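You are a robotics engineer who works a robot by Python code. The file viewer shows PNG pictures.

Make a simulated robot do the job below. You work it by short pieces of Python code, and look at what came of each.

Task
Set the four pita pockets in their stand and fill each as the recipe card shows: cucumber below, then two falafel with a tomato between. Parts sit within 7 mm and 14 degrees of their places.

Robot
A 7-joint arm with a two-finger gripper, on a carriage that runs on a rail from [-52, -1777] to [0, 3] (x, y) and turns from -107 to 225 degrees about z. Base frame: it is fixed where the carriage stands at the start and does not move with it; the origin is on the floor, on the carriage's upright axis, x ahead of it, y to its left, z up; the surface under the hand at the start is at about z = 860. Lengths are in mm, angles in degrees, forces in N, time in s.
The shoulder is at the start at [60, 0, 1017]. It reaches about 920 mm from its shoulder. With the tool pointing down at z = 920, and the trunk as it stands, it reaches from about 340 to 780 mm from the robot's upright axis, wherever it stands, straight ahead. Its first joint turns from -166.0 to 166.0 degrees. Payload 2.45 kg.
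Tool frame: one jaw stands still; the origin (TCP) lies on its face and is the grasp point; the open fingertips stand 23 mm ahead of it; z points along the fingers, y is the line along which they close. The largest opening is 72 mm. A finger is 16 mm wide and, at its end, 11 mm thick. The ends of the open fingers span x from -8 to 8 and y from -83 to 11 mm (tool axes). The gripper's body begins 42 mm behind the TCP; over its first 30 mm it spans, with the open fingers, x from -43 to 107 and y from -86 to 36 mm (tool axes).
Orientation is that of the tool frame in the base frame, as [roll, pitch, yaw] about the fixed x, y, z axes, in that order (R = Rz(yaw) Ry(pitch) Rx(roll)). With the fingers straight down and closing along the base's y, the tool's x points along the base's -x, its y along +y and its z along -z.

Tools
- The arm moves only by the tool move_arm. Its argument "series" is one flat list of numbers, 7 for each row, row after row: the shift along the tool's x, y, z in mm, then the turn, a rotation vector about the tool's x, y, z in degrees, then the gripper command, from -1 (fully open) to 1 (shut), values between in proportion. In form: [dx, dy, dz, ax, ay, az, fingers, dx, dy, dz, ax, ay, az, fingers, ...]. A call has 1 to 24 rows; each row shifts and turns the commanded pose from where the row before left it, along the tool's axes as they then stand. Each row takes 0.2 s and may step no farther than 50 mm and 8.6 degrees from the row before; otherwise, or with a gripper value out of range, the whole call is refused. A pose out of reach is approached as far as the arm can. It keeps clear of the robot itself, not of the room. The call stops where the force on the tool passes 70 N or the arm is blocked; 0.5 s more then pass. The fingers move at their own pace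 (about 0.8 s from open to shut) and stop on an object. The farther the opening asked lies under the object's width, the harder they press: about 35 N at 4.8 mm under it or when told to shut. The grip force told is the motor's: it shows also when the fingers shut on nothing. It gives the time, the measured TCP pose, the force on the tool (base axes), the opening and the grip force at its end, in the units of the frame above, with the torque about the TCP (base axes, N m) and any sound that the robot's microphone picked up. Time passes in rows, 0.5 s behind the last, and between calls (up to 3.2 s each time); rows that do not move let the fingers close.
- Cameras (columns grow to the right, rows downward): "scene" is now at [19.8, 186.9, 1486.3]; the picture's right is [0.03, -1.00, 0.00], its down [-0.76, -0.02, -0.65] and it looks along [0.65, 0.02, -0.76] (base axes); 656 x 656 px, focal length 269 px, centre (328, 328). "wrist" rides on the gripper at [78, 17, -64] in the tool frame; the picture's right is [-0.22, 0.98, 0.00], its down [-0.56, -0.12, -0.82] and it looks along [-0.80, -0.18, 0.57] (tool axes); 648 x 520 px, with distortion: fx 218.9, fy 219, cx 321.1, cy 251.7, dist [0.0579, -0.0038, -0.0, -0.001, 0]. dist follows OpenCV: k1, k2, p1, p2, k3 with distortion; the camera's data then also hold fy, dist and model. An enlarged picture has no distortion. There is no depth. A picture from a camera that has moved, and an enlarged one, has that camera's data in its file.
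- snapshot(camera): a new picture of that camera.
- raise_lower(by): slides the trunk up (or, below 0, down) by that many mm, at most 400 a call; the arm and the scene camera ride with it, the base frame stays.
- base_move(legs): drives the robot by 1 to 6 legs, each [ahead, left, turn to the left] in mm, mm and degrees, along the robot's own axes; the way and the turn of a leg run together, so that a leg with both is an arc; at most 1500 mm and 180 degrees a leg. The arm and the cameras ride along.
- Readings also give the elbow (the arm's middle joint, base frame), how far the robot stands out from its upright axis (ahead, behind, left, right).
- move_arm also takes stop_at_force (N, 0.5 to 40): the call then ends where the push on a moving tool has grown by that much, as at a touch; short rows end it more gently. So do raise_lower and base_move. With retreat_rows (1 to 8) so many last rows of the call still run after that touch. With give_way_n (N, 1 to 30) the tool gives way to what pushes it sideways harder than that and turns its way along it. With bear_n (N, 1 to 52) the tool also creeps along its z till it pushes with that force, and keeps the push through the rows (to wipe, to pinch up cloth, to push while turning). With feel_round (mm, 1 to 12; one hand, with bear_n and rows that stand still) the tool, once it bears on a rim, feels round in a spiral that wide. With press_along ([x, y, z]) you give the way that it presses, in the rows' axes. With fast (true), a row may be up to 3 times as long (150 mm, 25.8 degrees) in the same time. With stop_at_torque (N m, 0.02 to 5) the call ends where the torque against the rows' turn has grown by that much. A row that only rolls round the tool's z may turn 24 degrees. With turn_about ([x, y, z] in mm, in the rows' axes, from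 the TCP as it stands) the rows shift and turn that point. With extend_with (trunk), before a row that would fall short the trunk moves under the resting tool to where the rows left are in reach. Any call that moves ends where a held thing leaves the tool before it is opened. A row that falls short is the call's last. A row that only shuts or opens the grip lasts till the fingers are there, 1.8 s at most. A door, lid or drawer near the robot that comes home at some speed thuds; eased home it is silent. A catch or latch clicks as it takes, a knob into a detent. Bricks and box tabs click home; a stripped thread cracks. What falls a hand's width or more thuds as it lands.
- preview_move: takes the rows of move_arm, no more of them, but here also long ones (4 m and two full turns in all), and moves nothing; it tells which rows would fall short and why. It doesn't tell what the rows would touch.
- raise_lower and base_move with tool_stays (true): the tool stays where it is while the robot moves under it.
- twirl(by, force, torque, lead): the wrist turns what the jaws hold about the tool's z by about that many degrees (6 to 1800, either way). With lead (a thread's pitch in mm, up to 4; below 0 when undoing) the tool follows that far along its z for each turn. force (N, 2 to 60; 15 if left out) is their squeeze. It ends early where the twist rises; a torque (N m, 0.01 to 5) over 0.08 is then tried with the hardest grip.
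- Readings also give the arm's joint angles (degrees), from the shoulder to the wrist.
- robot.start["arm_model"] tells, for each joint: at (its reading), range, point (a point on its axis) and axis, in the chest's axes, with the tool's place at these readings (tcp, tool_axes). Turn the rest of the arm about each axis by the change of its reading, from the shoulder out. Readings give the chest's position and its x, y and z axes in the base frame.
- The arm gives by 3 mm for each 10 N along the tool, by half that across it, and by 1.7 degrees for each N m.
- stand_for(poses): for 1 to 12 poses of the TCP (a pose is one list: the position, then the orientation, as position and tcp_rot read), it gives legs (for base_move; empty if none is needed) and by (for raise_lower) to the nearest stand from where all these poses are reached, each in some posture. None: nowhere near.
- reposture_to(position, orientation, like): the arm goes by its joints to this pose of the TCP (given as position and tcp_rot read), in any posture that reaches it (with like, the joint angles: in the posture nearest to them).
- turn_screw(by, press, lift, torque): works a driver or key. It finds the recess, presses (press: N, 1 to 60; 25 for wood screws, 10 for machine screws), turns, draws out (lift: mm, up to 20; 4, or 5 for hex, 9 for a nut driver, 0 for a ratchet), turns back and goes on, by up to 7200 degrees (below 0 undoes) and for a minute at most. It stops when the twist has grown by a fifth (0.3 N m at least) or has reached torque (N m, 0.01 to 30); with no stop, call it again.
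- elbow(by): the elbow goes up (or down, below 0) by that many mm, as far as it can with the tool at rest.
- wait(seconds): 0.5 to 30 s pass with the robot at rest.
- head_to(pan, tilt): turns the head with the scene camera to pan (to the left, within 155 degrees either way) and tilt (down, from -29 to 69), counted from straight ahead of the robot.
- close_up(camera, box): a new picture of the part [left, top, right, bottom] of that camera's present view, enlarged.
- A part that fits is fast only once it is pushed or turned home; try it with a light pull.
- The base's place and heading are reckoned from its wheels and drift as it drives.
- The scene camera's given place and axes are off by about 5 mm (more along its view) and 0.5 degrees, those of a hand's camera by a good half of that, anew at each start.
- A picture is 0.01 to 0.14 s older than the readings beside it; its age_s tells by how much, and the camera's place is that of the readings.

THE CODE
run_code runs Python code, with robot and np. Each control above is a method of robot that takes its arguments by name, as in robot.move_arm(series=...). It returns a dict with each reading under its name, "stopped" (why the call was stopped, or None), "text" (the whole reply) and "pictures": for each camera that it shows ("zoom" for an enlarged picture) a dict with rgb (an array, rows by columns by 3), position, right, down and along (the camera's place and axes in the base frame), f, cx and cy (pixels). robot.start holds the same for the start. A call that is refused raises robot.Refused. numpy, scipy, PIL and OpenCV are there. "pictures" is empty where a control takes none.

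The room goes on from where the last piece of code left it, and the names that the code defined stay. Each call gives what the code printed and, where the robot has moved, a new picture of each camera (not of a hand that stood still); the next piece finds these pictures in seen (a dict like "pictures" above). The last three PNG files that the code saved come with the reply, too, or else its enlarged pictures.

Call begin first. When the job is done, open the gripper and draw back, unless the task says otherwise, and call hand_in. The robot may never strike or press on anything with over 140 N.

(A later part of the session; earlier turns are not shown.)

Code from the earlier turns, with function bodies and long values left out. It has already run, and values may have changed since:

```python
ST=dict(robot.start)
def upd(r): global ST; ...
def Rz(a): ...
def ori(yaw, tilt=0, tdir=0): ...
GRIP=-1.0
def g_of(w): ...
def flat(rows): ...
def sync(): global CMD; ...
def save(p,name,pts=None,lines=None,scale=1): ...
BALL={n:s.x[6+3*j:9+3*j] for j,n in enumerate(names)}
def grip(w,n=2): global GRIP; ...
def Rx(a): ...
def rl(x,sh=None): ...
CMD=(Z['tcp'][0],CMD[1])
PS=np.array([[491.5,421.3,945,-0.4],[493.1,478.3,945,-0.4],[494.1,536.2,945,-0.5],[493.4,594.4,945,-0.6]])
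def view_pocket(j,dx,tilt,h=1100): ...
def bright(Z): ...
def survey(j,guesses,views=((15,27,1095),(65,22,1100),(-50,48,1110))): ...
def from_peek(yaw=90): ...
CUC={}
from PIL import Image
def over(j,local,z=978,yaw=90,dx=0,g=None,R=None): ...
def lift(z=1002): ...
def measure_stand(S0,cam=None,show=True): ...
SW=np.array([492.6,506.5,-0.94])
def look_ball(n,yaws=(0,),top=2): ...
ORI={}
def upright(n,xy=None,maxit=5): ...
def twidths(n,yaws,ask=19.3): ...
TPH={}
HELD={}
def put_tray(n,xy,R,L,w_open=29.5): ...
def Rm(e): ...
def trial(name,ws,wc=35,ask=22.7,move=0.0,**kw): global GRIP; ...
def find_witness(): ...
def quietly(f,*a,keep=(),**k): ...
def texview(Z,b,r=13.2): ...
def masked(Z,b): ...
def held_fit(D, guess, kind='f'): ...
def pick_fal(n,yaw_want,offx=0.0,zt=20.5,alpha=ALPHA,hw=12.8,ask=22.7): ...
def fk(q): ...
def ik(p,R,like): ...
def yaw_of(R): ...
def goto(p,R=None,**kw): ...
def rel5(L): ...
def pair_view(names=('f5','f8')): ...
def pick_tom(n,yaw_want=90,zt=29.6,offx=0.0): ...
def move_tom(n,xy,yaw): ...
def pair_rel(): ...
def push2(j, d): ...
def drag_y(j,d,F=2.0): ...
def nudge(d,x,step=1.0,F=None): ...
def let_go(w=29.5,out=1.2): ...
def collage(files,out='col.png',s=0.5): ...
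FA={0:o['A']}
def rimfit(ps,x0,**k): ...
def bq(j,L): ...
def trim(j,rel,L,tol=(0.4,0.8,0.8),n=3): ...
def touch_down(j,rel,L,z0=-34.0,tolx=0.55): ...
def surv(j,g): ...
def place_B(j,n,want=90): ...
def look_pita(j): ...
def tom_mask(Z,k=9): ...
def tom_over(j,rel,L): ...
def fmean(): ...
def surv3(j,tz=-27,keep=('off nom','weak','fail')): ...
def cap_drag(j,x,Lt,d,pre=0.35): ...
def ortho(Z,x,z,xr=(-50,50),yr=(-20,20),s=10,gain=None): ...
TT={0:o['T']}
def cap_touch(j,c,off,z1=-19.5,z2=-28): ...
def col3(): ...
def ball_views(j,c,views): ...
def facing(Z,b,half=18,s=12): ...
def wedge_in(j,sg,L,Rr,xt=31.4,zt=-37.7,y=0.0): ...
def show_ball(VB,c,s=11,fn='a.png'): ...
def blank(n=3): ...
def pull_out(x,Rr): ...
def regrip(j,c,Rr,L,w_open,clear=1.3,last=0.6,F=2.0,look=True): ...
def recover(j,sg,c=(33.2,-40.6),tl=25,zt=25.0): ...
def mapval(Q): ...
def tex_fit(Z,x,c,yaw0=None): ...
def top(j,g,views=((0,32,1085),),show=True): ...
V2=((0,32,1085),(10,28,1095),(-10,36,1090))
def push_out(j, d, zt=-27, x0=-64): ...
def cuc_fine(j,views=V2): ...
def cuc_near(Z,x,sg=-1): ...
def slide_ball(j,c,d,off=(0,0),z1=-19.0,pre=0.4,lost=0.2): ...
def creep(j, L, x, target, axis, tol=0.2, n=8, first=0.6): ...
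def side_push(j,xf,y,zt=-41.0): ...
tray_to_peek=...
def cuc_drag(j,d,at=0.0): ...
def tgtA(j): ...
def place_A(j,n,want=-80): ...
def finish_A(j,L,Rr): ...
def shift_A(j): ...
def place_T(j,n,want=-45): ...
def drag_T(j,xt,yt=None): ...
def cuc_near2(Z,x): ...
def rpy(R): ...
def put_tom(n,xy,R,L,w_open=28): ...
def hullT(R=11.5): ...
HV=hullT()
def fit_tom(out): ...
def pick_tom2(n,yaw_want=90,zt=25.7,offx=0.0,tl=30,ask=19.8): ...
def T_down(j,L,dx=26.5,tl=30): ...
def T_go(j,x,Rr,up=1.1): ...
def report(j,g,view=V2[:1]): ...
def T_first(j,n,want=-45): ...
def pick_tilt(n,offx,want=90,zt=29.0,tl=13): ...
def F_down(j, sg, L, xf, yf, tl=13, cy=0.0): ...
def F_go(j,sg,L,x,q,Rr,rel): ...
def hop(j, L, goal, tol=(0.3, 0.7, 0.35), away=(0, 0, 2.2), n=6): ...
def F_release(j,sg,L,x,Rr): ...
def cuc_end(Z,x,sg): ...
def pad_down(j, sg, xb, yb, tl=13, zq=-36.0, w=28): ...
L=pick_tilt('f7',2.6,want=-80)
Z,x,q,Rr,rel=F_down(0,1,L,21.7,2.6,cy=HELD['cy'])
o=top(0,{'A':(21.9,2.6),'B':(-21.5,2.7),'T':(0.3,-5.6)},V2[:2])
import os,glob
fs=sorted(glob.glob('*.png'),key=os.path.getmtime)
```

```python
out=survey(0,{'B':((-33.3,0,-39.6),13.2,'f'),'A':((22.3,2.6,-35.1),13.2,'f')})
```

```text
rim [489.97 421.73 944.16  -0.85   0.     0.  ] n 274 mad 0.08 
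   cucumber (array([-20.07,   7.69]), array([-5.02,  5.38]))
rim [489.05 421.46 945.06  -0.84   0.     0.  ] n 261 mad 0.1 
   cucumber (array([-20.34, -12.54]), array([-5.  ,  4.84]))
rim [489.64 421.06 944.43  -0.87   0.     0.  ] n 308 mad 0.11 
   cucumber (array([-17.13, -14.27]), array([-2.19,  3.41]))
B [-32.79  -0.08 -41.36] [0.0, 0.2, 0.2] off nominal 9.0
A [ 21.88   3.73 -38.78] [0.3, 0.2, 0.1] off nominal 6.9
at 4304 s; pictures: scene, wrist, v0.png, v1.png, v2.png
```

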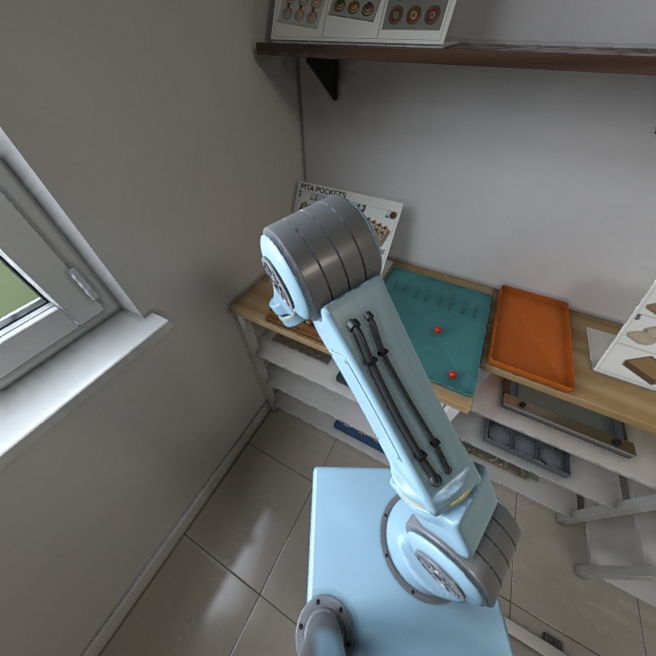

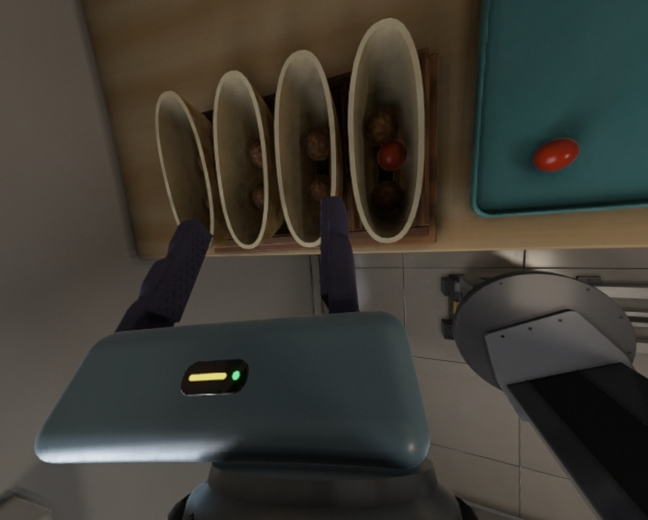

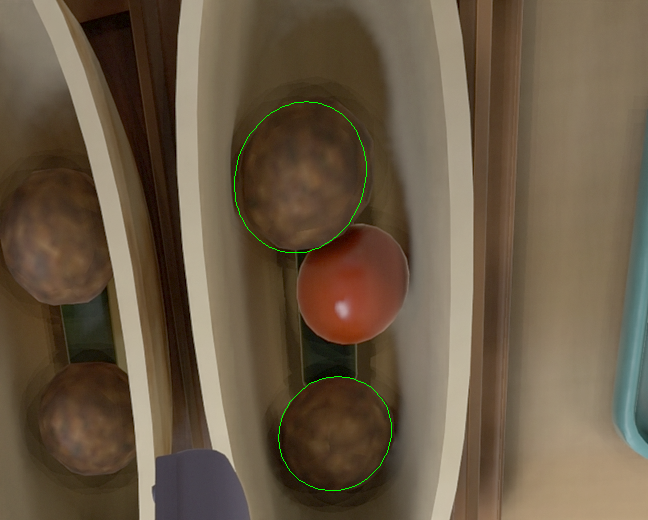

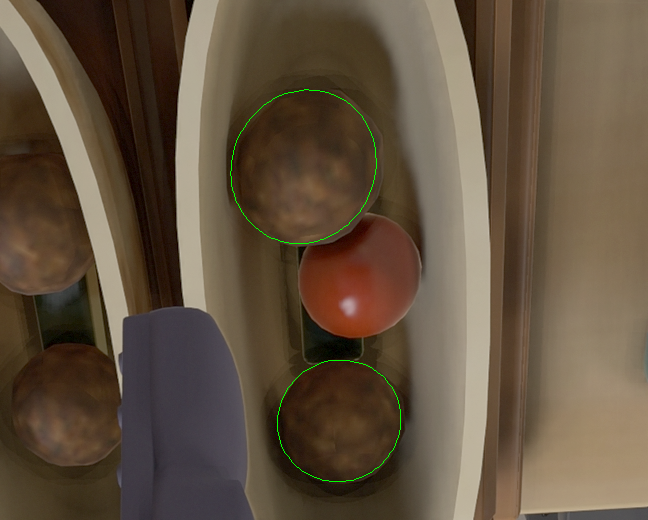

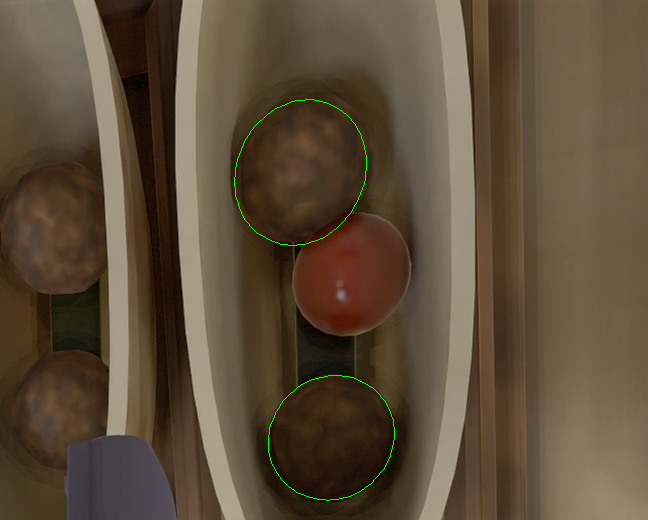

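```python
import types
fn=[(k,v.__code__.co_filename) for k,v in globals().items() if isinstance(v,types.FunctionType) and v.__globals__ is globals()]
print([k for k,_ in fn]); print(fn[-6:])
```

```text
['ray', 'onz', 'proj', 'tri', 'zoom', 'meta', 'upd', 'Rm', 'rpy', 'pose', 'Rz', 'ori', 'g_of', 'rows_to', 'flat', 'prev', 'show', 'goto', 'grab', 'tomatoes', 'rays', 'cone', 'balls_in', 'camfix', 'sync', 'fix', 'wsnap', 'wzoom', 'wlook', 'save', 'T', 'us', 'ell', 'ell_res', 'f', 'ballfit', 'unfix', 'resf', 'camR', 'tcp_of', 'truepose', 'grip', 'settle', 'circle3', 'Tt', 'sf', 'stand_lines', 'silres', 'sup_res', 'rim', 'Rx', 'Ry', 'pita_grasp', 'pR', 'fmask', 'rimfit', 'rl', 'held_pita', 'slot', 'tool_for', 'on_stand_x', 'adopt', 'fetch_pita', 'over_slot', 'seat', 'boxpt', 'boxlines', 'boxfit', 'tcp_for', 'cmask', 'cfit', 'pick_cuc', 'over_pita', 'look_pita', 'held_box', 'lower_cuc', 'release_cuc', 'peek', 'rectify', 'cguess', 'go_rel', 'relnow', 'put_cuc', 'check_cuc', 'relnow2', 'look2', 'ball_in_zoom', 'hover_ball', 'grasp_ball', 'held_ball', 'nomballs', 'inner_view', 'ball_dir', 'tri_local', 'loc', 'view_pocket', 'bright', 'ball_tool', 'overhang', 'roll_up', 'show_in', 'cuc_ends', 'survey', 'qgrip', 'widths', 'tilted', 'go_ball', 'ballnow', 'park', 'to_peek', 'from_peek', 'cuc_fit', 'look_cuc', 'over', 'drag', 'lift', 'qrel', 'centre_cuc', 'view_stand', 'fit_all', 'set_ball', 'release', 'recover_approach', 'fit_j', 'pinchR', 'shift_pita', 'push_pita', 'end_patches', 'nrm', 'measure_stand', 'yaw_pita', 'on_plane', 'shot', 'texview', 'sample', 'make_map', 'fib', 'pts_of', 'score', 'orient', 'yaw_of_y', 'look_ball', 'turn_ball', 'step_up', 'upright', 'fit_ball', 'approach_ball', 'hover_at', 'px_ball', 'body_yaw', 'near_yaw', 'simple_pick', 'twidths', 'held_fal', 'pick_fal',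 'put_tray', 'fit_near', 'refit_held', 'pair_view', 'witness', 'close_in', 'swing_test', 'place_for', 'find_witness', 'trial', 'regrip', 'quietly', '_texview0', 'masked', 'held_fit', 'fk', 'ik', '_goto0', 'yaw_of', 'rel5', 'pick_tom', 'move_tom', 'pair_rel', 'push2', 'drag_y', '_rimfit', 'bq', 'nudge', 'trim', 'touch_down', 'let_go', 'collage', 'surv', 'place_A', 'place_B', 'tom_mask', '_biz', '_hf', 'tom_over', 'fmean', 'surv3', 'cap_touch', 'cap_drag', 'ortho', 'col3', 'ball_views', 'facing', 'wedge_in', 'show_ball', 'blank', 'pull_out', 'recover', 'mapval', 'tex_fit', 'top', 'push_out', 'cuc_fine', 'cuc_near', 'slide_ball', 'creep', 'side_push', 'tray_to_peek', 'cuc_drag', 'tgtA', 'finish_A', 'shift_A', 'place_T', 'drag_T', 'cuc_near2', 'put_tom', 'hullT', 'fit_tom', 'pick_tom2', 'T_down', 'T_go', 'report', 'T_first', 'pick_tilt', 'F_down', 'F_go', 'hop', 'F_release', 'cuc_end', 'pad_down']
[('F_down', 'code269'), ('F_go', 'code270'), ('hop', 'code271'), ('F_release', 'code272'), ('cuc_end', 'code272'), ('pad_down', 'code278')]
at 4304 s; pictures: none, as the robot has not moved
```

```python
print({k:v for k,v in ST.items() if k not in('pictures','text')}); print(ST['text'])
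Z,x=quietly(view_pocket,0,*V2[0]); print('cucumber from near end',cuc_end(Z,x,-1)); blank()
```

```text
{'stopped': None, 'time': 4304.0, 'position': [429.3, 452.8, 1008.7], 'tcp_rot': [-169.1, -47.1, -4.9], 'wrist_force': [-0.2, 0.9, -0.3], 'moment': [0.01, -0.01, -0.02], 'width': 72.0, 'grasp_force': 0.0, 'joint angles': [-47.2, 36.9, -17.6, 112.5, -100.0, 29.1, -40.9], 'elbow': [151.0, 282.0, 1378.5], "joints allow a turn about the tool's z of": [220.0, -130.0], 'trunk travel left (down, up)': [-560.0, 30.0], 'robot x, y, heading': [1.9, -0.7, 24.8], 'stands out': [632.0, 1002.0, 323.0, 1830.0], 'chest position': [-1.2, 1.2, 1075.6], 'chest axes': [[0.9061, 0.423, 0.0002], [-0.423, 0.9061, -0.0002], [-0.0003, 0.0001, 1.0]], 'head pan, tilt': [1.6, 49.4]}
time: 4304.0
position: [429.3, 452.8, 1008.7]
tcp_rot: [-169.1, -47.1, -4.9]
wrist_force: [-0.2, 0.9, -0.3]
moment: [0.01, -0.01, -0.02]
width: 72.0
grasp_force: 0.0
joint angles: [-47.2, 36.9, -17.6, 112.5, -100.0, 29.1, -40.9]
elbow: [151.0, 282.0, 1378.5]
joints allow a turn about the tool's z of: [220.0, -130.0]
trunk travel left (down, up): [-560.0, 30.0]
robot x, y, heading: [1.9, -0.7, 24.8]
stands out: [632.0, 1002.0, 323.0, 1830.0]
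chest position: [-1.2, 1.2, 1075.6]
chest axes: [[0.9061, 0.423, 0.0002], [-0.423, 0.9061, -0.0002], [-0.0003, 0.0001, 1.0]]
head pan, tilt: [1.6, 49.4]
cucumber from near end 2.679999999999957
at 4305 s; pictures: scene, wrist, z0.png, z1.png, z2.png
```

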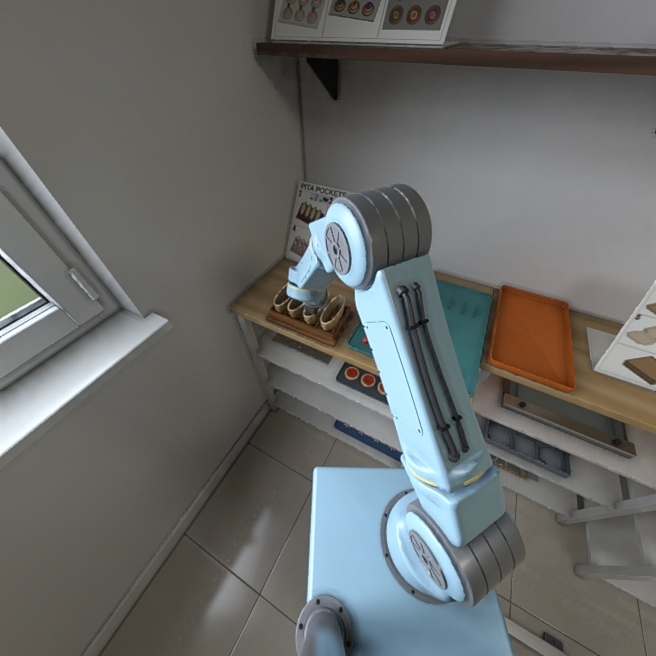

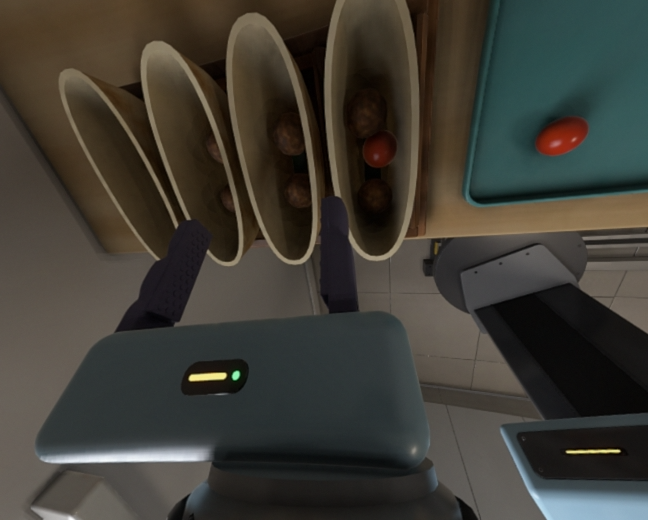

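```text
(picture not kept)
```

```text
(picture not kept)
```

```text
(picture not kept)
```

```python
quietly(from_peek,90); Lt=np.array([0,0,23.])
Z,x=quietly(over,0,Lt,z=976,g=g_of(28))
def rep(tag):
    Z,x,q=bq(0,Lt); print('%-14s'%tag,q,x[3].round(2),ST['position'],ST['robot x, y, heading'],ST['chest position'],ST['joint angles'],round(ST['time'],1)); return q
rep('start'); upd(robot.wait(seconds=0.5)); rep('wait')
for by in (2,2,-0.5,-0.5,-3):
    try: upd(robot.raise_lower(by=by)); rep('trunk %g'%by)
    except Exception as e: print('ERR',by,e)
for a in (-0.03,-0.03,-0.03,0.03,0.03,0.03):
    try: upd(robot.base_move(legs=[[0,0,a]])); rep('turn %g'%a)
    except Exception as e: print('ERR',a,e)
sync(); blank()
```

```text
start          [ 2.98 -1.92  8.83] -1.06 [490.7, 418.5, 976.9] [1.9, -0.7, 24.8] [-1.0, 1.0, 1075.6] [-12.6, 45.4, 7.4, 84.6, -22.7, 58.9, -57.4] 4310.0
wait           [ 2.75 -2.22  8.54] -1.09 [490.7, 418.4, 976.9] [1.9, -0.7, 24.8] [-0.9, 1.1, 1075.6] [-12.6, 45.4, 7.4, 84.6, -22.7, 58.9, -57.4] 4310.5
trunk 2        [ 2.65 -2.23 10.22] -0.99 [490.6, 420.4, 978.2] [1.9, -0.7, 24.8] [-0.9, 1.1, 1075.6] [-12.6, 45.2, 7.4, 84.6, -22.8, 59.2, -57.5] 4311.0
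trunk 2        [ 2.51 -1.84 12.28] -1.08 [491.0, 420.7, 978.8] [1.9, -0.7, 24.8] [-0.4, -0.8, 1079.5] [-13.1, 45.3, 6.7, 84.6, -22.1, 59.0, -58.0] 4311.5
trunk -0.5     [ 2.88 -2.26 12.52] -1.02 [490.9, 419.9, 980.4] [1.9, -0.7, 24.8] [-0.4, -0.8, 1079.4] [-13.0, 45.2, 6.7, 84.5, -22.1, 59.0, -58.0] 4312.0
trunk -0.5     [ 2.92 -2.22 11.96] -1.02 [490.5, 421.0, 978.8] [1.9, -0.7, 24.8] [-0.3, -0.8, 1079.4] [-13.0, 45.3, 6.7, 84.6, -22.1, 58.9, -57.9] 4312.5
trunk -3       [ 2.79 -2.22  9.02] -0.95 [492.1, 419.1, 975.5] [1.9, -0.7, 24.8] [-0.3, -0.7, 1079.4] [-13.0, 45.6, 6.7, 84.7, -22.0, 58.5, -57.8] 4313.1
turn -0.03     [ 2.79 -2.18  8.44] -0.96 [492.0, 419.0, 975.6] [1.9, -0.7, 24.8] [-0.4, -0.8, 1079.4] [-13.0, 45.6, 6.7, 84.7, -22.0, 58.5, -57.8] 4313.5
turn -0.03     [ 2.79 -2.1   8.41] -0.98 [492.1, 419.1, 975.6] [1.9, -0.7, 24.8] [-0.4, -0.8, 1079.4] [-13.0, 45.6, 6.7, 84.7, -22.0, 58.5, -57.8] 4314.0
turn -0.03     [ 2.82 -2.17  8.41] -0.93 [492.0, 419.1, 975.6] [1.9, -0.7, 24.8] [-0.4, -0.8, 1079.4] [-13.0, 45.6, 6.7, 84.7, -22.0, 58.5, -57.8] 4314.5
turn 0.03      [ 2.81 -2.17  8.4 ] -0.94 [492.0, 419.1, 975.6] [1.9, -0.7, 24.8] [-0.4, -0.8, 1079.4] [-13.0, 45.6, 6.7, 84.7, -22.0, 58.5, -57.8] 4315.0
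turn 0.03      [ 2.8  -2.14  8.38] -0.96 [492.0, 419.1, 975.6] [1.9, -0.7, 24.8] [-0.4, -0.8, 1079.4] [-13.0, 45.6, 6.7, 84.7, -22.0, 58.5, -57.8] 4315.5
turn 0.03      [ 2.79 -2.12  8.36] -0.96 [492.0, 419.1, 975.6] [1.9, -0.7, 24.8] [-0.4, -0.8, 1079.4] [-13.0, 45.6, 6.7, 84.7, -22.0, 58.5, -57.8] 4316.0
at 4316 s; pictures: scene, wrist, z0.png, z1.png, z2.png
```

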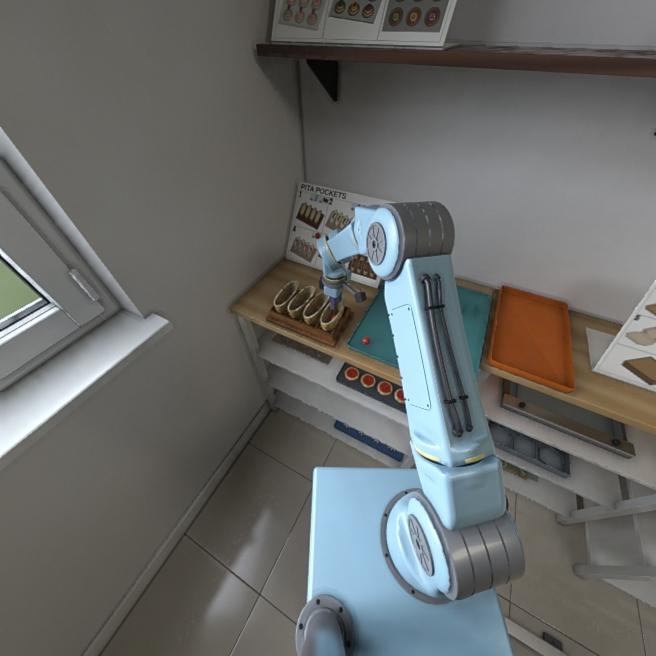

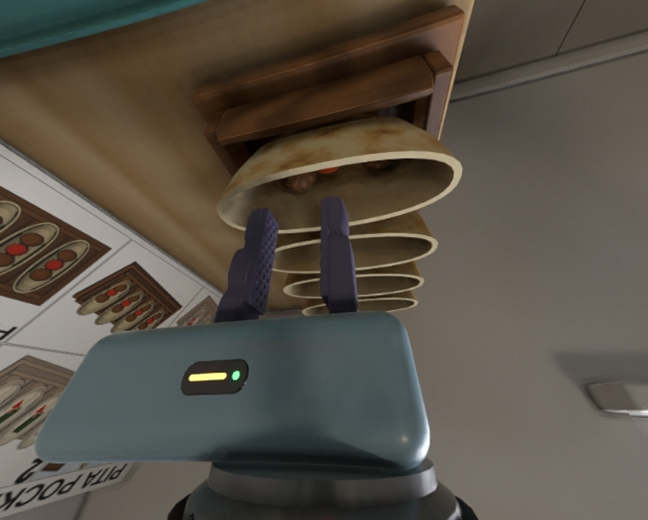

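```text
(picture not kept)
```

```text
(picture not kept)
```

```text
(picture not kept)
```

```python
def raw(d,n=1,**kw):
    # a plain shift in pita/base axes, straight to the robot
    global CMD
    p,R=CMD; v=R.T@np.array(d,float)/n
    r=upd(robot.move_arm(series=flat([list(v)+[0,0,0,GRIP]]*n),**kw)); CMD=(p+np.array(d,float),R); return r
Z,x,q0=bq(0,Lt); tot=np.zeros(3)
for d in ([.3,0,0],)*5+([-.3,0,0],)*5:
    raw(d); tot+=d; out=[]
    for w in (0,1,3):
        if w: upd(robot.wait(seconds=w))
        Z,x,q=bq(0,Lt); out.append((q-q0).round(2))
    print(tot.round(1)[0],*out)
blank()
```

```text
0.3 [-0.    0.03  0.02] [-0.01  0.04  0.01] [ 0.   -0.01  0.01]
0.6 [0.82 0.46 0.18] [0.99 0.51 0.02] [1.   0.52 0.04]
0.9 [1.   0.5  0.03] [0.99 0.52 0.04] [1.   0.51 0.04]
1.2 [0.99 0.52 0.02] [1.   0.51 0.05] [1.   0.51 0.03]
1.5 [0.99 0.52 0.03] [1.   0.52 0.04] [1.   0.51 0.04]
1.2 [0.99 0.52 0.03] [0.99 0.51 0.03] [1.   0.5  0.03]
0.9 [1.   0.5  0.04] [ 0.58  0.14 -0.04] [ 0.54  0.2  -0.07]
0.6 [ 0.56  0.17 -0.05] [ 0.55  0.18 -0.05] [ 0.56  0.16 -0.03]
0.3 [-0.86  0.56 -0.16] [-0.91  0.62 -0.08] [-0.92  0.65 -0.1 ]
-0.0 [-0.91  0.62 -0.08] [-0.92  0.64 -0.1 ] [-0.91  0.62 -0.08]
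at 4359 s; pictures: scene, wrist, z0.png, z1.png, z2.png
```

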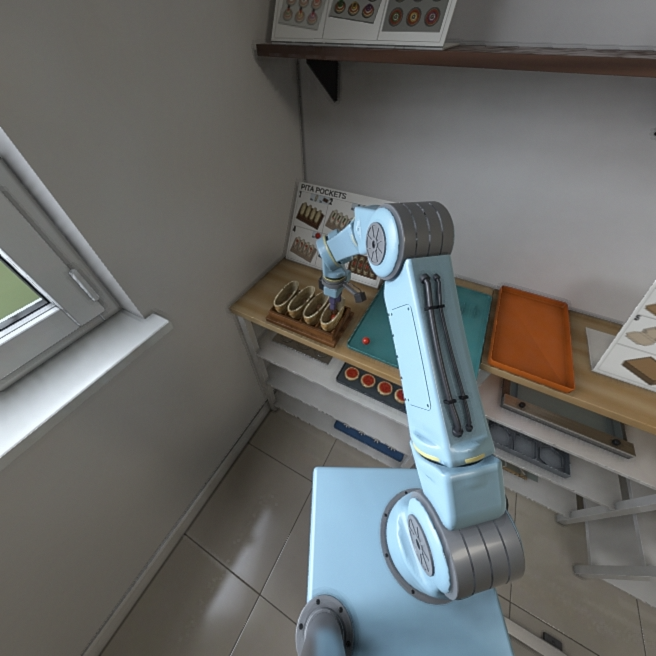

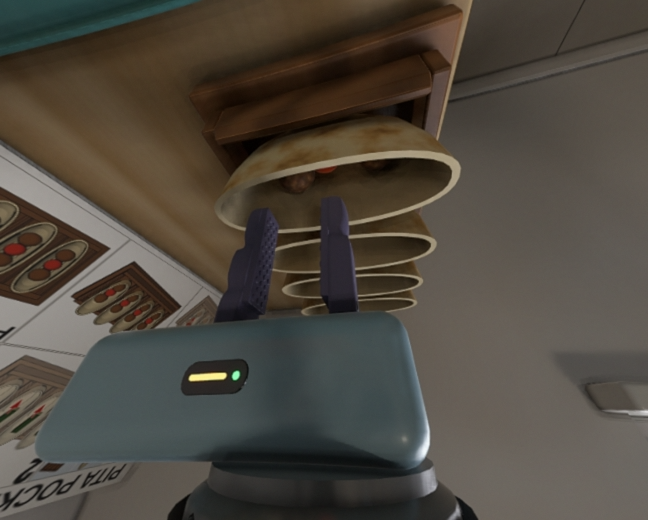

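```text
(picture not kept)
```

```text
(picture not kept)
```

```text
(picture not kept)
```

```python
sync(); quietly(lift); quietly(goto,[490,400,1020],ori(20),gain=0.15,quiet=True)
j=0; Rr=ori(-90+PS[j,3])@Rx(13.5); L=np.array([2.6,-11.9,28.2])
Z,x,q=regrip(0,(22.5,3.5,-35.6),Rr,L,27,clear=0.6,last=0.4,F=2.2); print(fmean())
r=grip(21.3)
if r['grasp_force']>5 and r['width']>22.3:
    pull_out(x,Rr); quietly(goto,[540,330,1005],Rr,gain=0.15,quiet=True)
    quietly(put_tray,'f7',(640,200),Rr,np.array([2.6,-11.9,28.6]),w_open=28)
    vs,Rb=look_ball('f7',(-45,),top=1); print(Rb[:,2],BALL['f7'])
blank()
```

```text
pre [ 26.94   4.14 -20.75]
mid False [0.0, -0.7, -0.2]
[ 24.58   3.58 -30.3 ]
in True seen [ 23.55   3.11 -35.48] reckoned [ 22.46   1.6  -35.61] [0.1, 0.6, 0.2]
[ 0.3  0.2 -0.4]
grip ask 21.3 -> 22.7 gf 12.2 F [0.3, -0.3, 3.3] None
held 22.7 11.7
ball [641.1  202.52 876.2 ] D 26.62 q 0.013
   corr 0.93 overlap 1.00 pole [0.01 0.   1.  ] tilt 1 yaw -125
[0.01 0.   1.  ] [641.1  202.52 876.2 ]
at 4399 s; pictures: scene, wrist, z0.png, z1.png, z2.png
```

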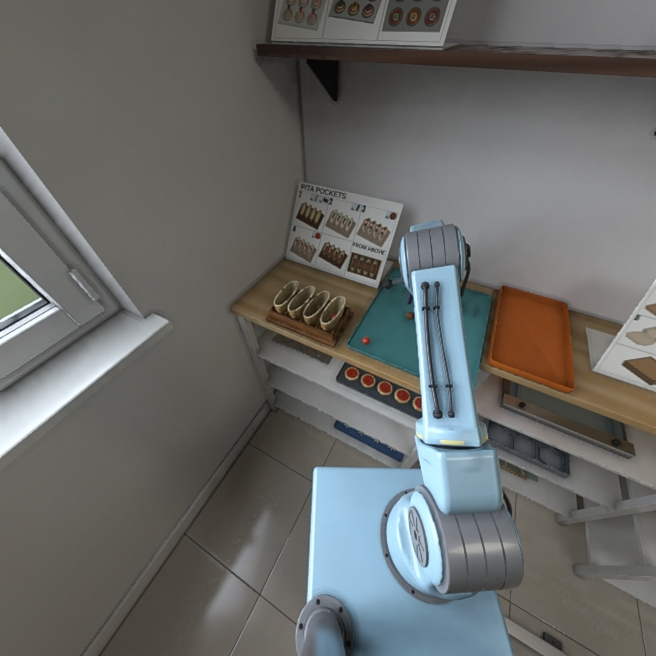

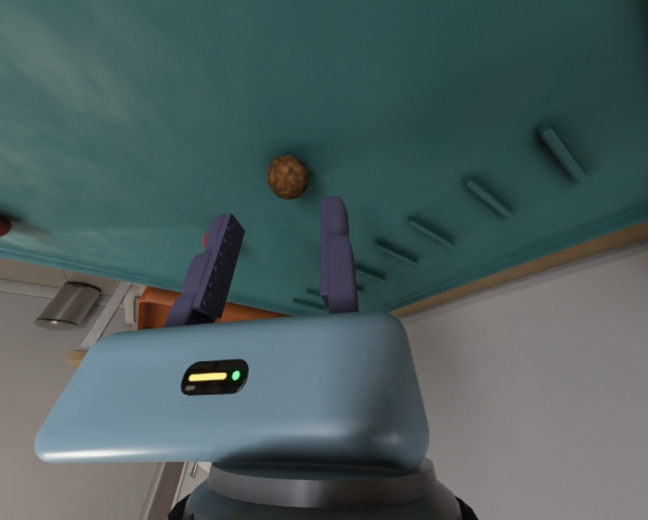

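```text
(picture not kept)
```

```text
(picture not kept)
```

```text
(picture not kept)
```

```python
tray_to_peek(); o=top(0,{'T':(0,-5.5)},V2[:2]); TT[0]=o['T']
Z,x=quietly(view_pocket,0,*V2[0]); print('cucumber',cuc_end(Z,x,1),x[:4]); print(HV.round(1)[:60:8])
```

```text
pocket 0 T x 0.10 y -5.42 yaw 0 q 0.21 (sd 0.01)
cucumber 0.22000000000008413 [492.57 420.17 944.67  -1.67]
[[ 11.5   0.    2.9]
 [ 11.5   0.   -2.9]
 [  9.    0.    7.9]
 [  9.    0.   -7.9]
 [  3.8   0.   11.5]
 [  3.8   0.  -11.5]]
at 4409 s; pictures: scene, wrist, top.png
```

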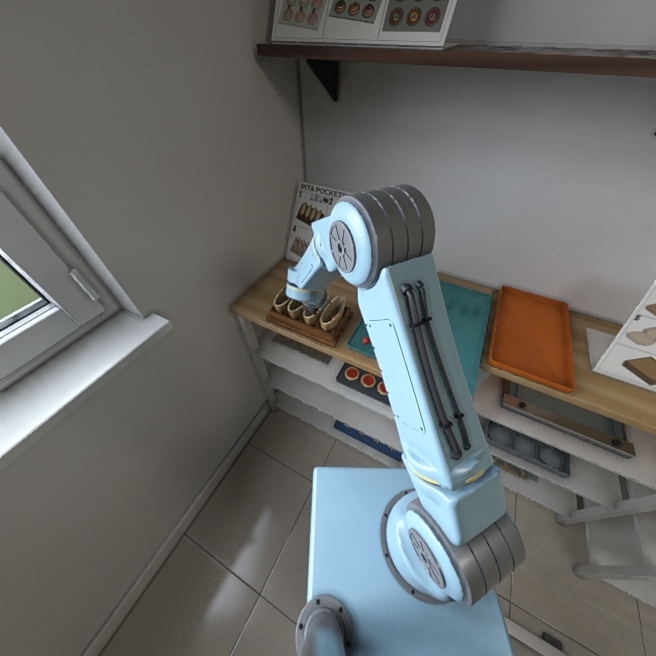

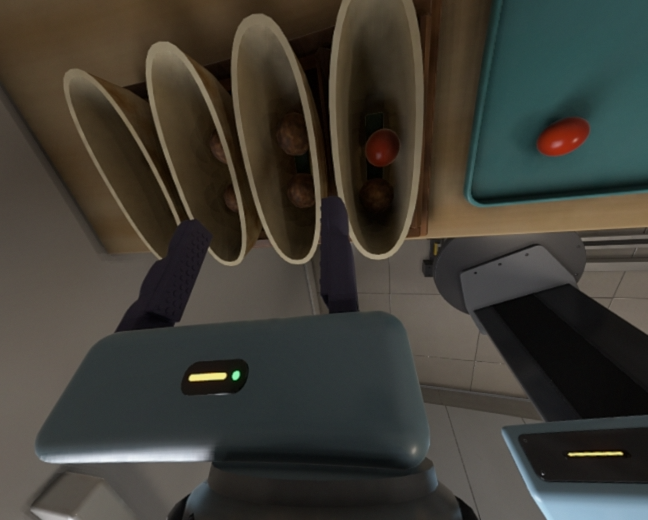

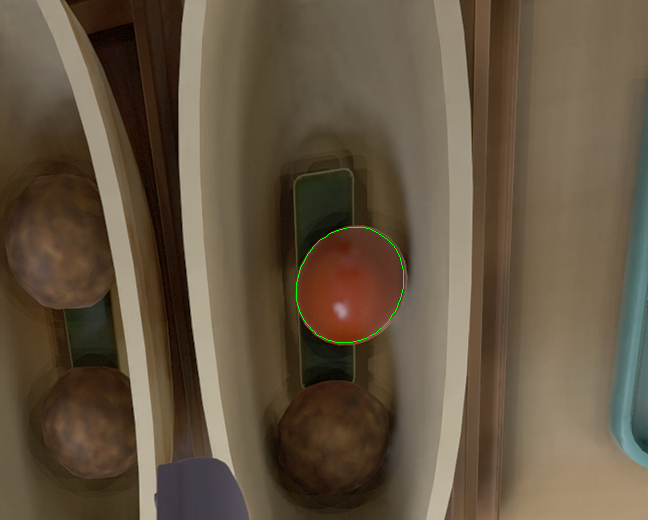

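```python
PS[0,:2]=x[:2]; PS[0,3]=x[3]
quietly(from_peek,0); j=0; Rr=ori(-90+PS[j,3])@Rx(22); L=np.array([-3.5,-11.2,24.3])
c=np.array([TT[0][0]+0.4,TT[0][1]+0.95,-37.4])
Z,x,q=regrip(0,c,Rr,L,27,clear=1.2,last=0.6); assert q[2]<-36
r=grip(19.8); assert r['grasp_force']>4; pull_out(x,Rr); quietly(goto,[540,330,1005],Rr,gain=0.15,quiet=True)
put_tom('t2',(560,270),ori(-45)@Rx(22),[-3.5,-r['width']/2,24.5])
out=twidths('t2',[-45,-34,-22,-11,0,11,22,34,45,56,67,79,90]); fit_tom(out); blank()
```

```text
pre [  7.    -5.05 -23.45]
mid False [-0.7, 0.0, 0.2]
[  2.87  -3.88 -33.71]
in False seen [  0.71  -4.84 -37.06] reckoned [  1.66  -5.08 -37.13] [0.2, 0.2, 0.7]
grip ask 19.8 -> 21.6 gf 12.7 F [-0.9, 0.6, 1.0] None
held 21.6 12.5
ball [560.77 271.1  874.8 ] D 22.85 q 0.004
ball [559.29 270.53 874.8 ] D 22.56 q 0.006
ball [560.32 270.08 874.8 ] D 22.86 q 0.018
at [551.7 282.4 894.9] err [-0.8 -2.7  2.1] aerr [ 0.14 -0.14 -0.1 ] F [-0.1, 0.6, -0.7] w 32.1 gf 0.1 stop None J [  1  50   5  93 -17  43 -24]
t2 [(-45, 21.7, 19.5), (-34, 21.3, 17.8), (-22, 20.5, 9.5), (-11, 21.1, 15.8), (0, 21.5, 18.8), (11, 21.2, 15.2), (22, 20.7, 9.5), (34, 21.1, 15.7), (45, 21.5, 18.9), (56, 21.1, 14.1), (67, 20.2, 8.6), (79, 21.4, 14.7), (90, 21.5, 19.0)] corner yaw -0.0 amp 0.53 res 0.36
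   (rms, tilt, azimuth, offset) [(0.16, 0, 114.0, 3.18), (0.21, 37, 112.5, 2.56), (0.54, 65, 97.5, 2.4), (0.62, 90, 30.0, 3.06)]
at 4508 s; pictures: scene, wrist, z0.png, z1.png, z2.png
```

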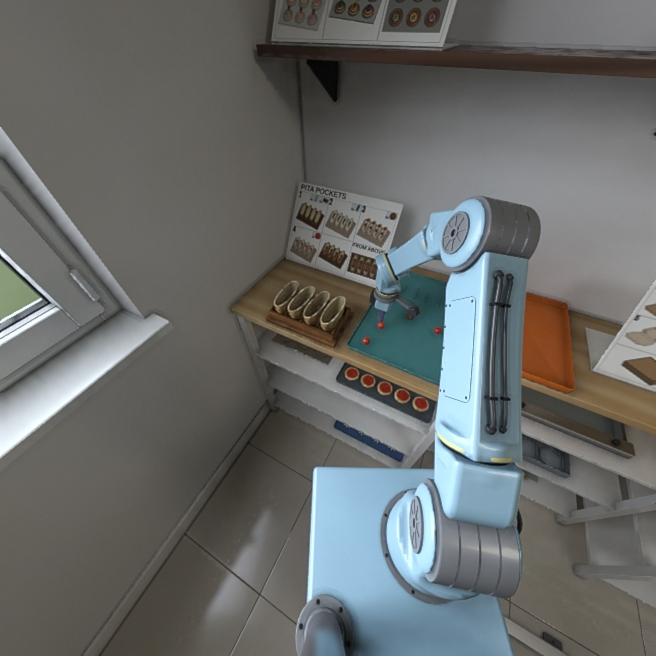

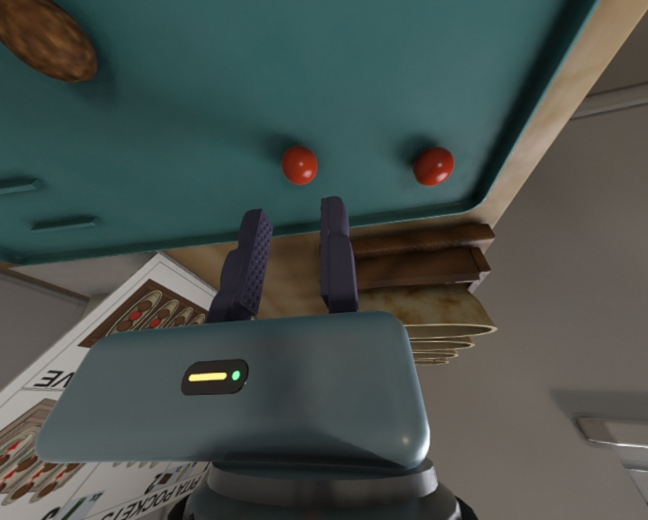

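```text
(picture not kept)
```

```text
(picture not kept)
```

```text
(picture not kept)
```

```python
TPH['t2']=0.0
p,Rc_=CMD; quietly(goto,[p[0],p[1],1005],Rc_,step=25,gain=0.15,quiet=True); quietly(goto,[520,350,1010],ori(0),gain=0.15,quiet=True)
res=recover(0,-1,c=(32.9,-40.2))
if res:
    Rr,L=res; quietly(goto,[600,150,990],ori(-45)@Rx(20),gain=0.15,quiet=True); quietly(put_tray,'f3',(560,130),ori(-45)@Rx(22),L,w_open=30)
    vs,Rb=look_ball('f3',(0,),top=1); quietly(upright,'f3',keep=('==',)); print(ORI['f3'][:,2],BALL['f3'])
blank()
```

```text
pre [-26.04  -0.29 -27.06]
mid False [0.8, 0.3, 0.2]
in True seen [-32.3    0.74 -39.61] reckoned [-33.57  -1.95 -36.46] [0.7, -0.3, 1.1]
grip ask 22.2 -> 23.9 gf 13.8 F [0.0, 0.2, 3.0] None
!! shallow
at 4527 s; pictures: scene, wrist, z0.png, z1.png, z2.png
```

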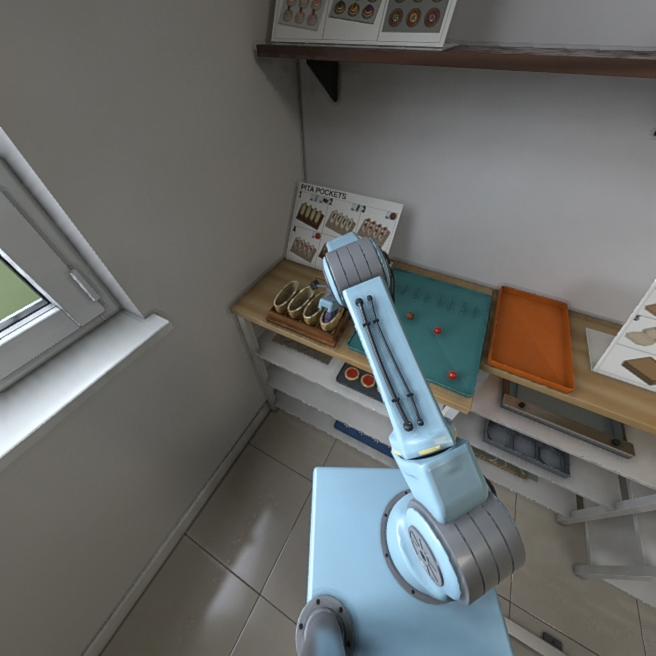

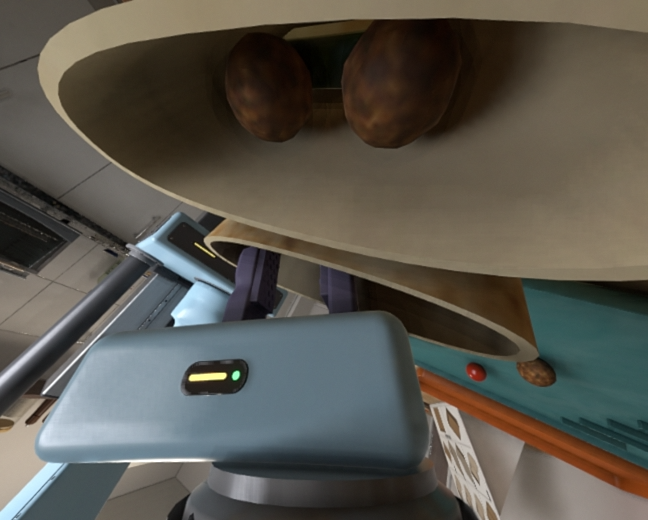

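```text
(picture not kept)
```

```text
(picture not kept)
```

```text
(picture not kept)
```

```python
Rr=CMD[1]; x=np.r_[PS[0],0,0]; ax=Rz(x[3]).T@Rr[:,2]
nudge(-ax*5,x,step=1); print(ST['width'],ST['grasp_force'])
pull_out(x,Rr); Zh,o_,d,X,qq=held_fit(26.65,np.array([0,-12.3,26.5])); print(X,qq); save(bright(Zh),'h.png',scale=0.6); blank(2)
```

```text
23.3 10.9
held 23.3 10.9
[ 40.1    6.55 -12.57] 0.19818494184218785
at 4533 s; pictures: scene, wrist, h.png, z0.png, z1.png
```

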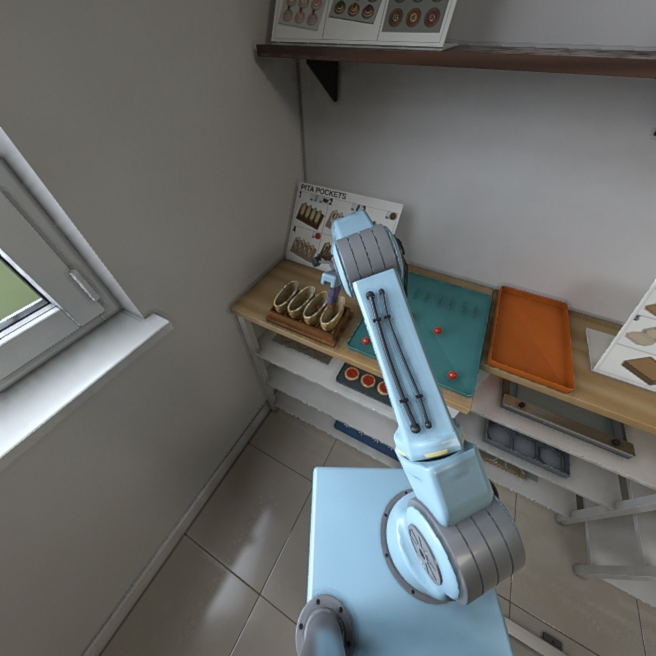

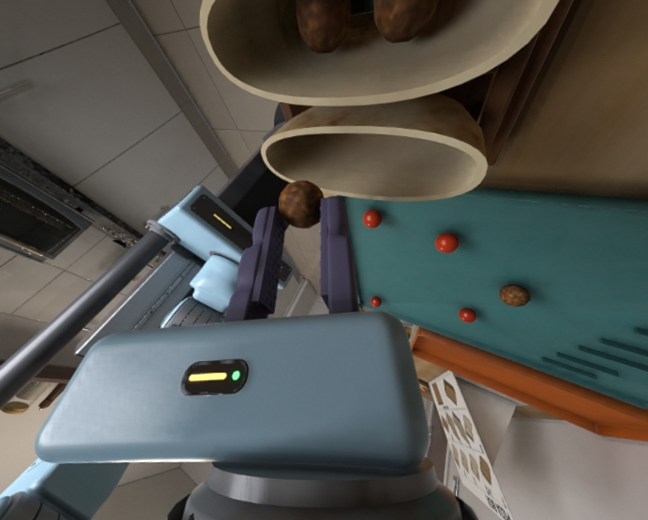

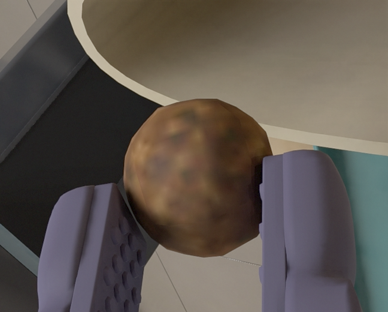

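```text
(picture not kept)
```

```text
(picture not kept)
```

```python
quietly(goto,[540,330,1005],Rr,gain=0.15,quiet=True); L=np.array([0,-12,26.8])
quietly(goto,[580,150,990],ori(-45)@Rx(20),gain=0.15,quiet=True); quietly(put_tray,'f3',(560,130),ori(-45)@Rx(22),L,w_open=30)
vs,Rb=look_ball('f3',(0,),top=1); quietly(upright,'f3',keep=('==',)); print(ORI['f3'][:,2],BALL['f3'])
tray_to_peek(); e=cuc_fine(0,V2[:2]); S,off=measure_stand(SW,cam=[SW[0]+12,SW[1]+5,1200]); blank()
```

```text
ball [563.67 127.78 876.2 ] D 26.76 q 0.01
   corr 0.76 overlap 0.78 pole [-0.53 -0.73  0.43] tilt 64 yaw 175
== f3 lat -26 turn 28
== f3 lat -53 turn 35
[ 0.01 -0.01  1.  ] [565.9  126.75 876.2 ]
cucumber ends [[-20.35, 24.9], [-20.35, 25.05]] centre 2.31
stand [491.67 506.62  -1.06   1.02] res 0.4 match [0.6  0.83 0.63 0.58 0.95 0.83]
[[-0.1   0.43 -0.18]
 [-1.3   0.31 -2.08]
 [-0.28 -0.88 -3.04]
 [-1.19 -0.83  2.84]]
at 4599 s; pictures: scene, wrist, z0.png, z1.png, z2.png
```

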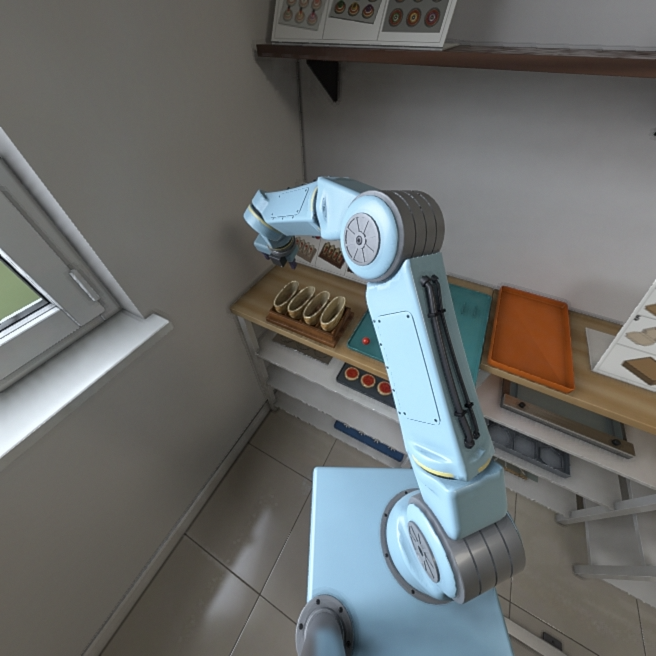

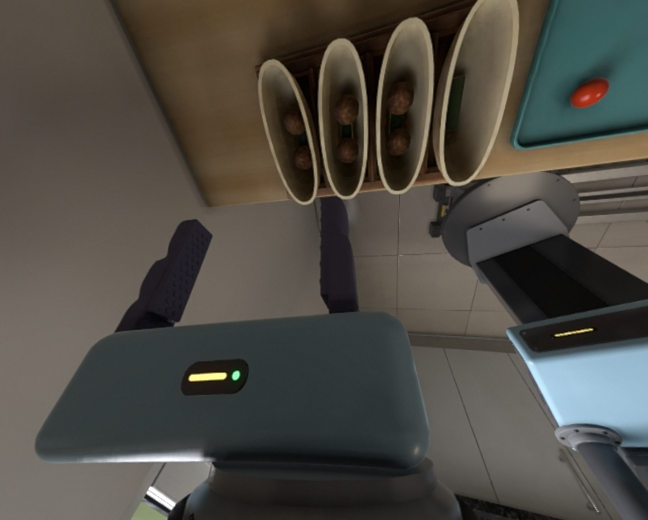

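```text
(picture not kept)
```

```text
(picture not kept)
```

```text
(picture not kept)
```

```python
for it in range(3):
    need=-CUC[0][0]
    if abs(need)<0.45: break
    cuc_drag(0,need+np.sign(need)*0.7); e=cuc_fine(0,V2[:2])
print(CUC[0])
```

```text
cucumber ends [[-22.7, 22.4], [-22.85, 22.45]] centre -0.17
[-0.17 -0.21]
at 4619 s; pictures: scene, wrist, pita.png, a.png
```

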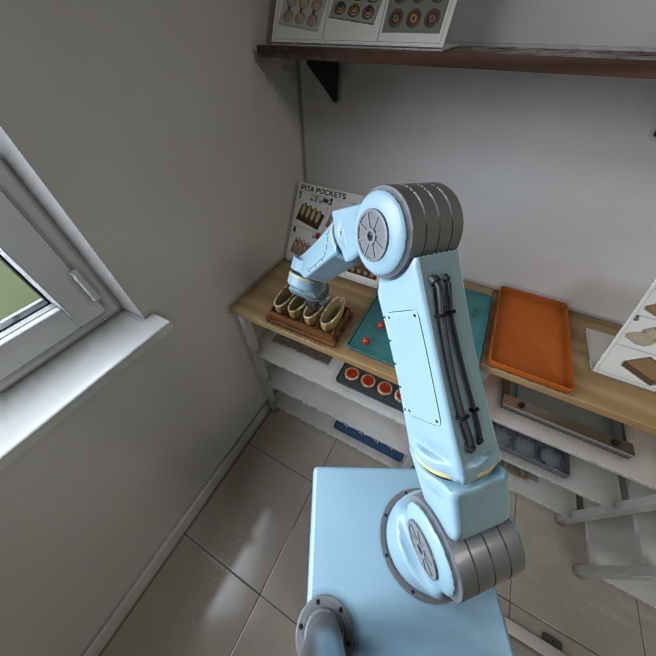

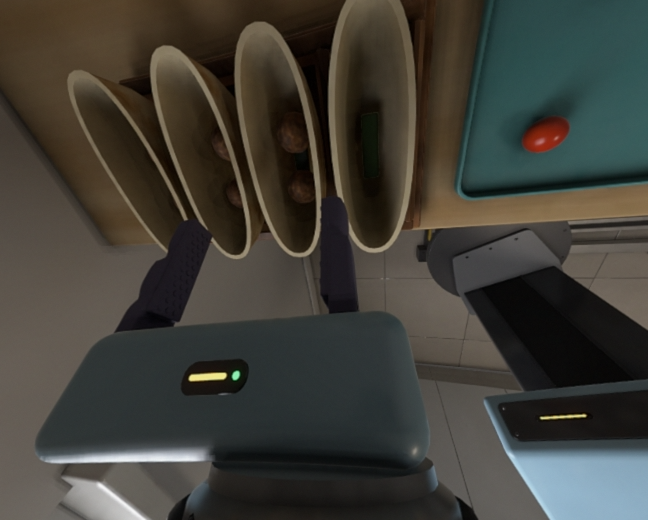

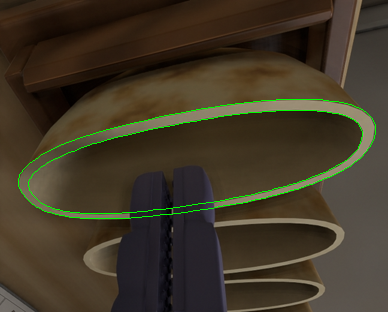

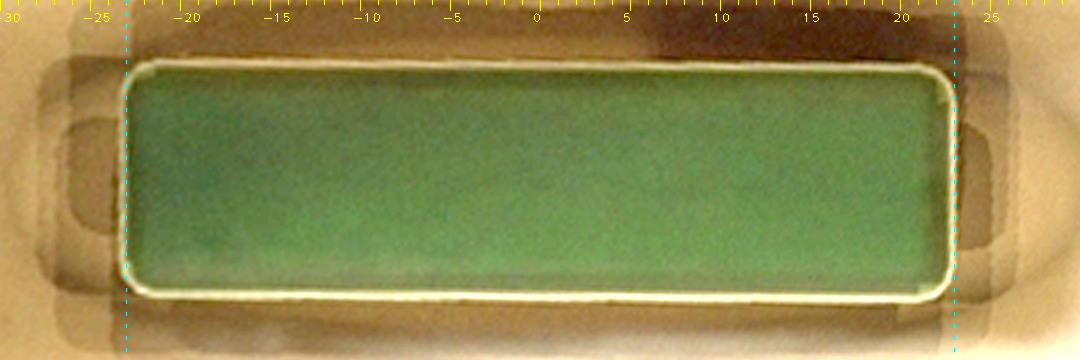

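```python
T_first(0,'t2',want=-45)
```

```text
HELD t2 w 21.6 gf 12.1 L [ -3.   -10.86  24.78] q 0.07
touch [  0.99  -4.51 -37.48] want [ 0.53 -4.15]
touch [  0.3   -3.56 -37.49] want [ 0.53 -4.15]
pocket 0 T x -0.89 y -4.42 yaw 0 q 0.17 (sd 0.01)
cucumber centre -0.32 T rel -0.57
at 4670 s; pictures: scene, wrist, h.png, pita.png, top.png
```

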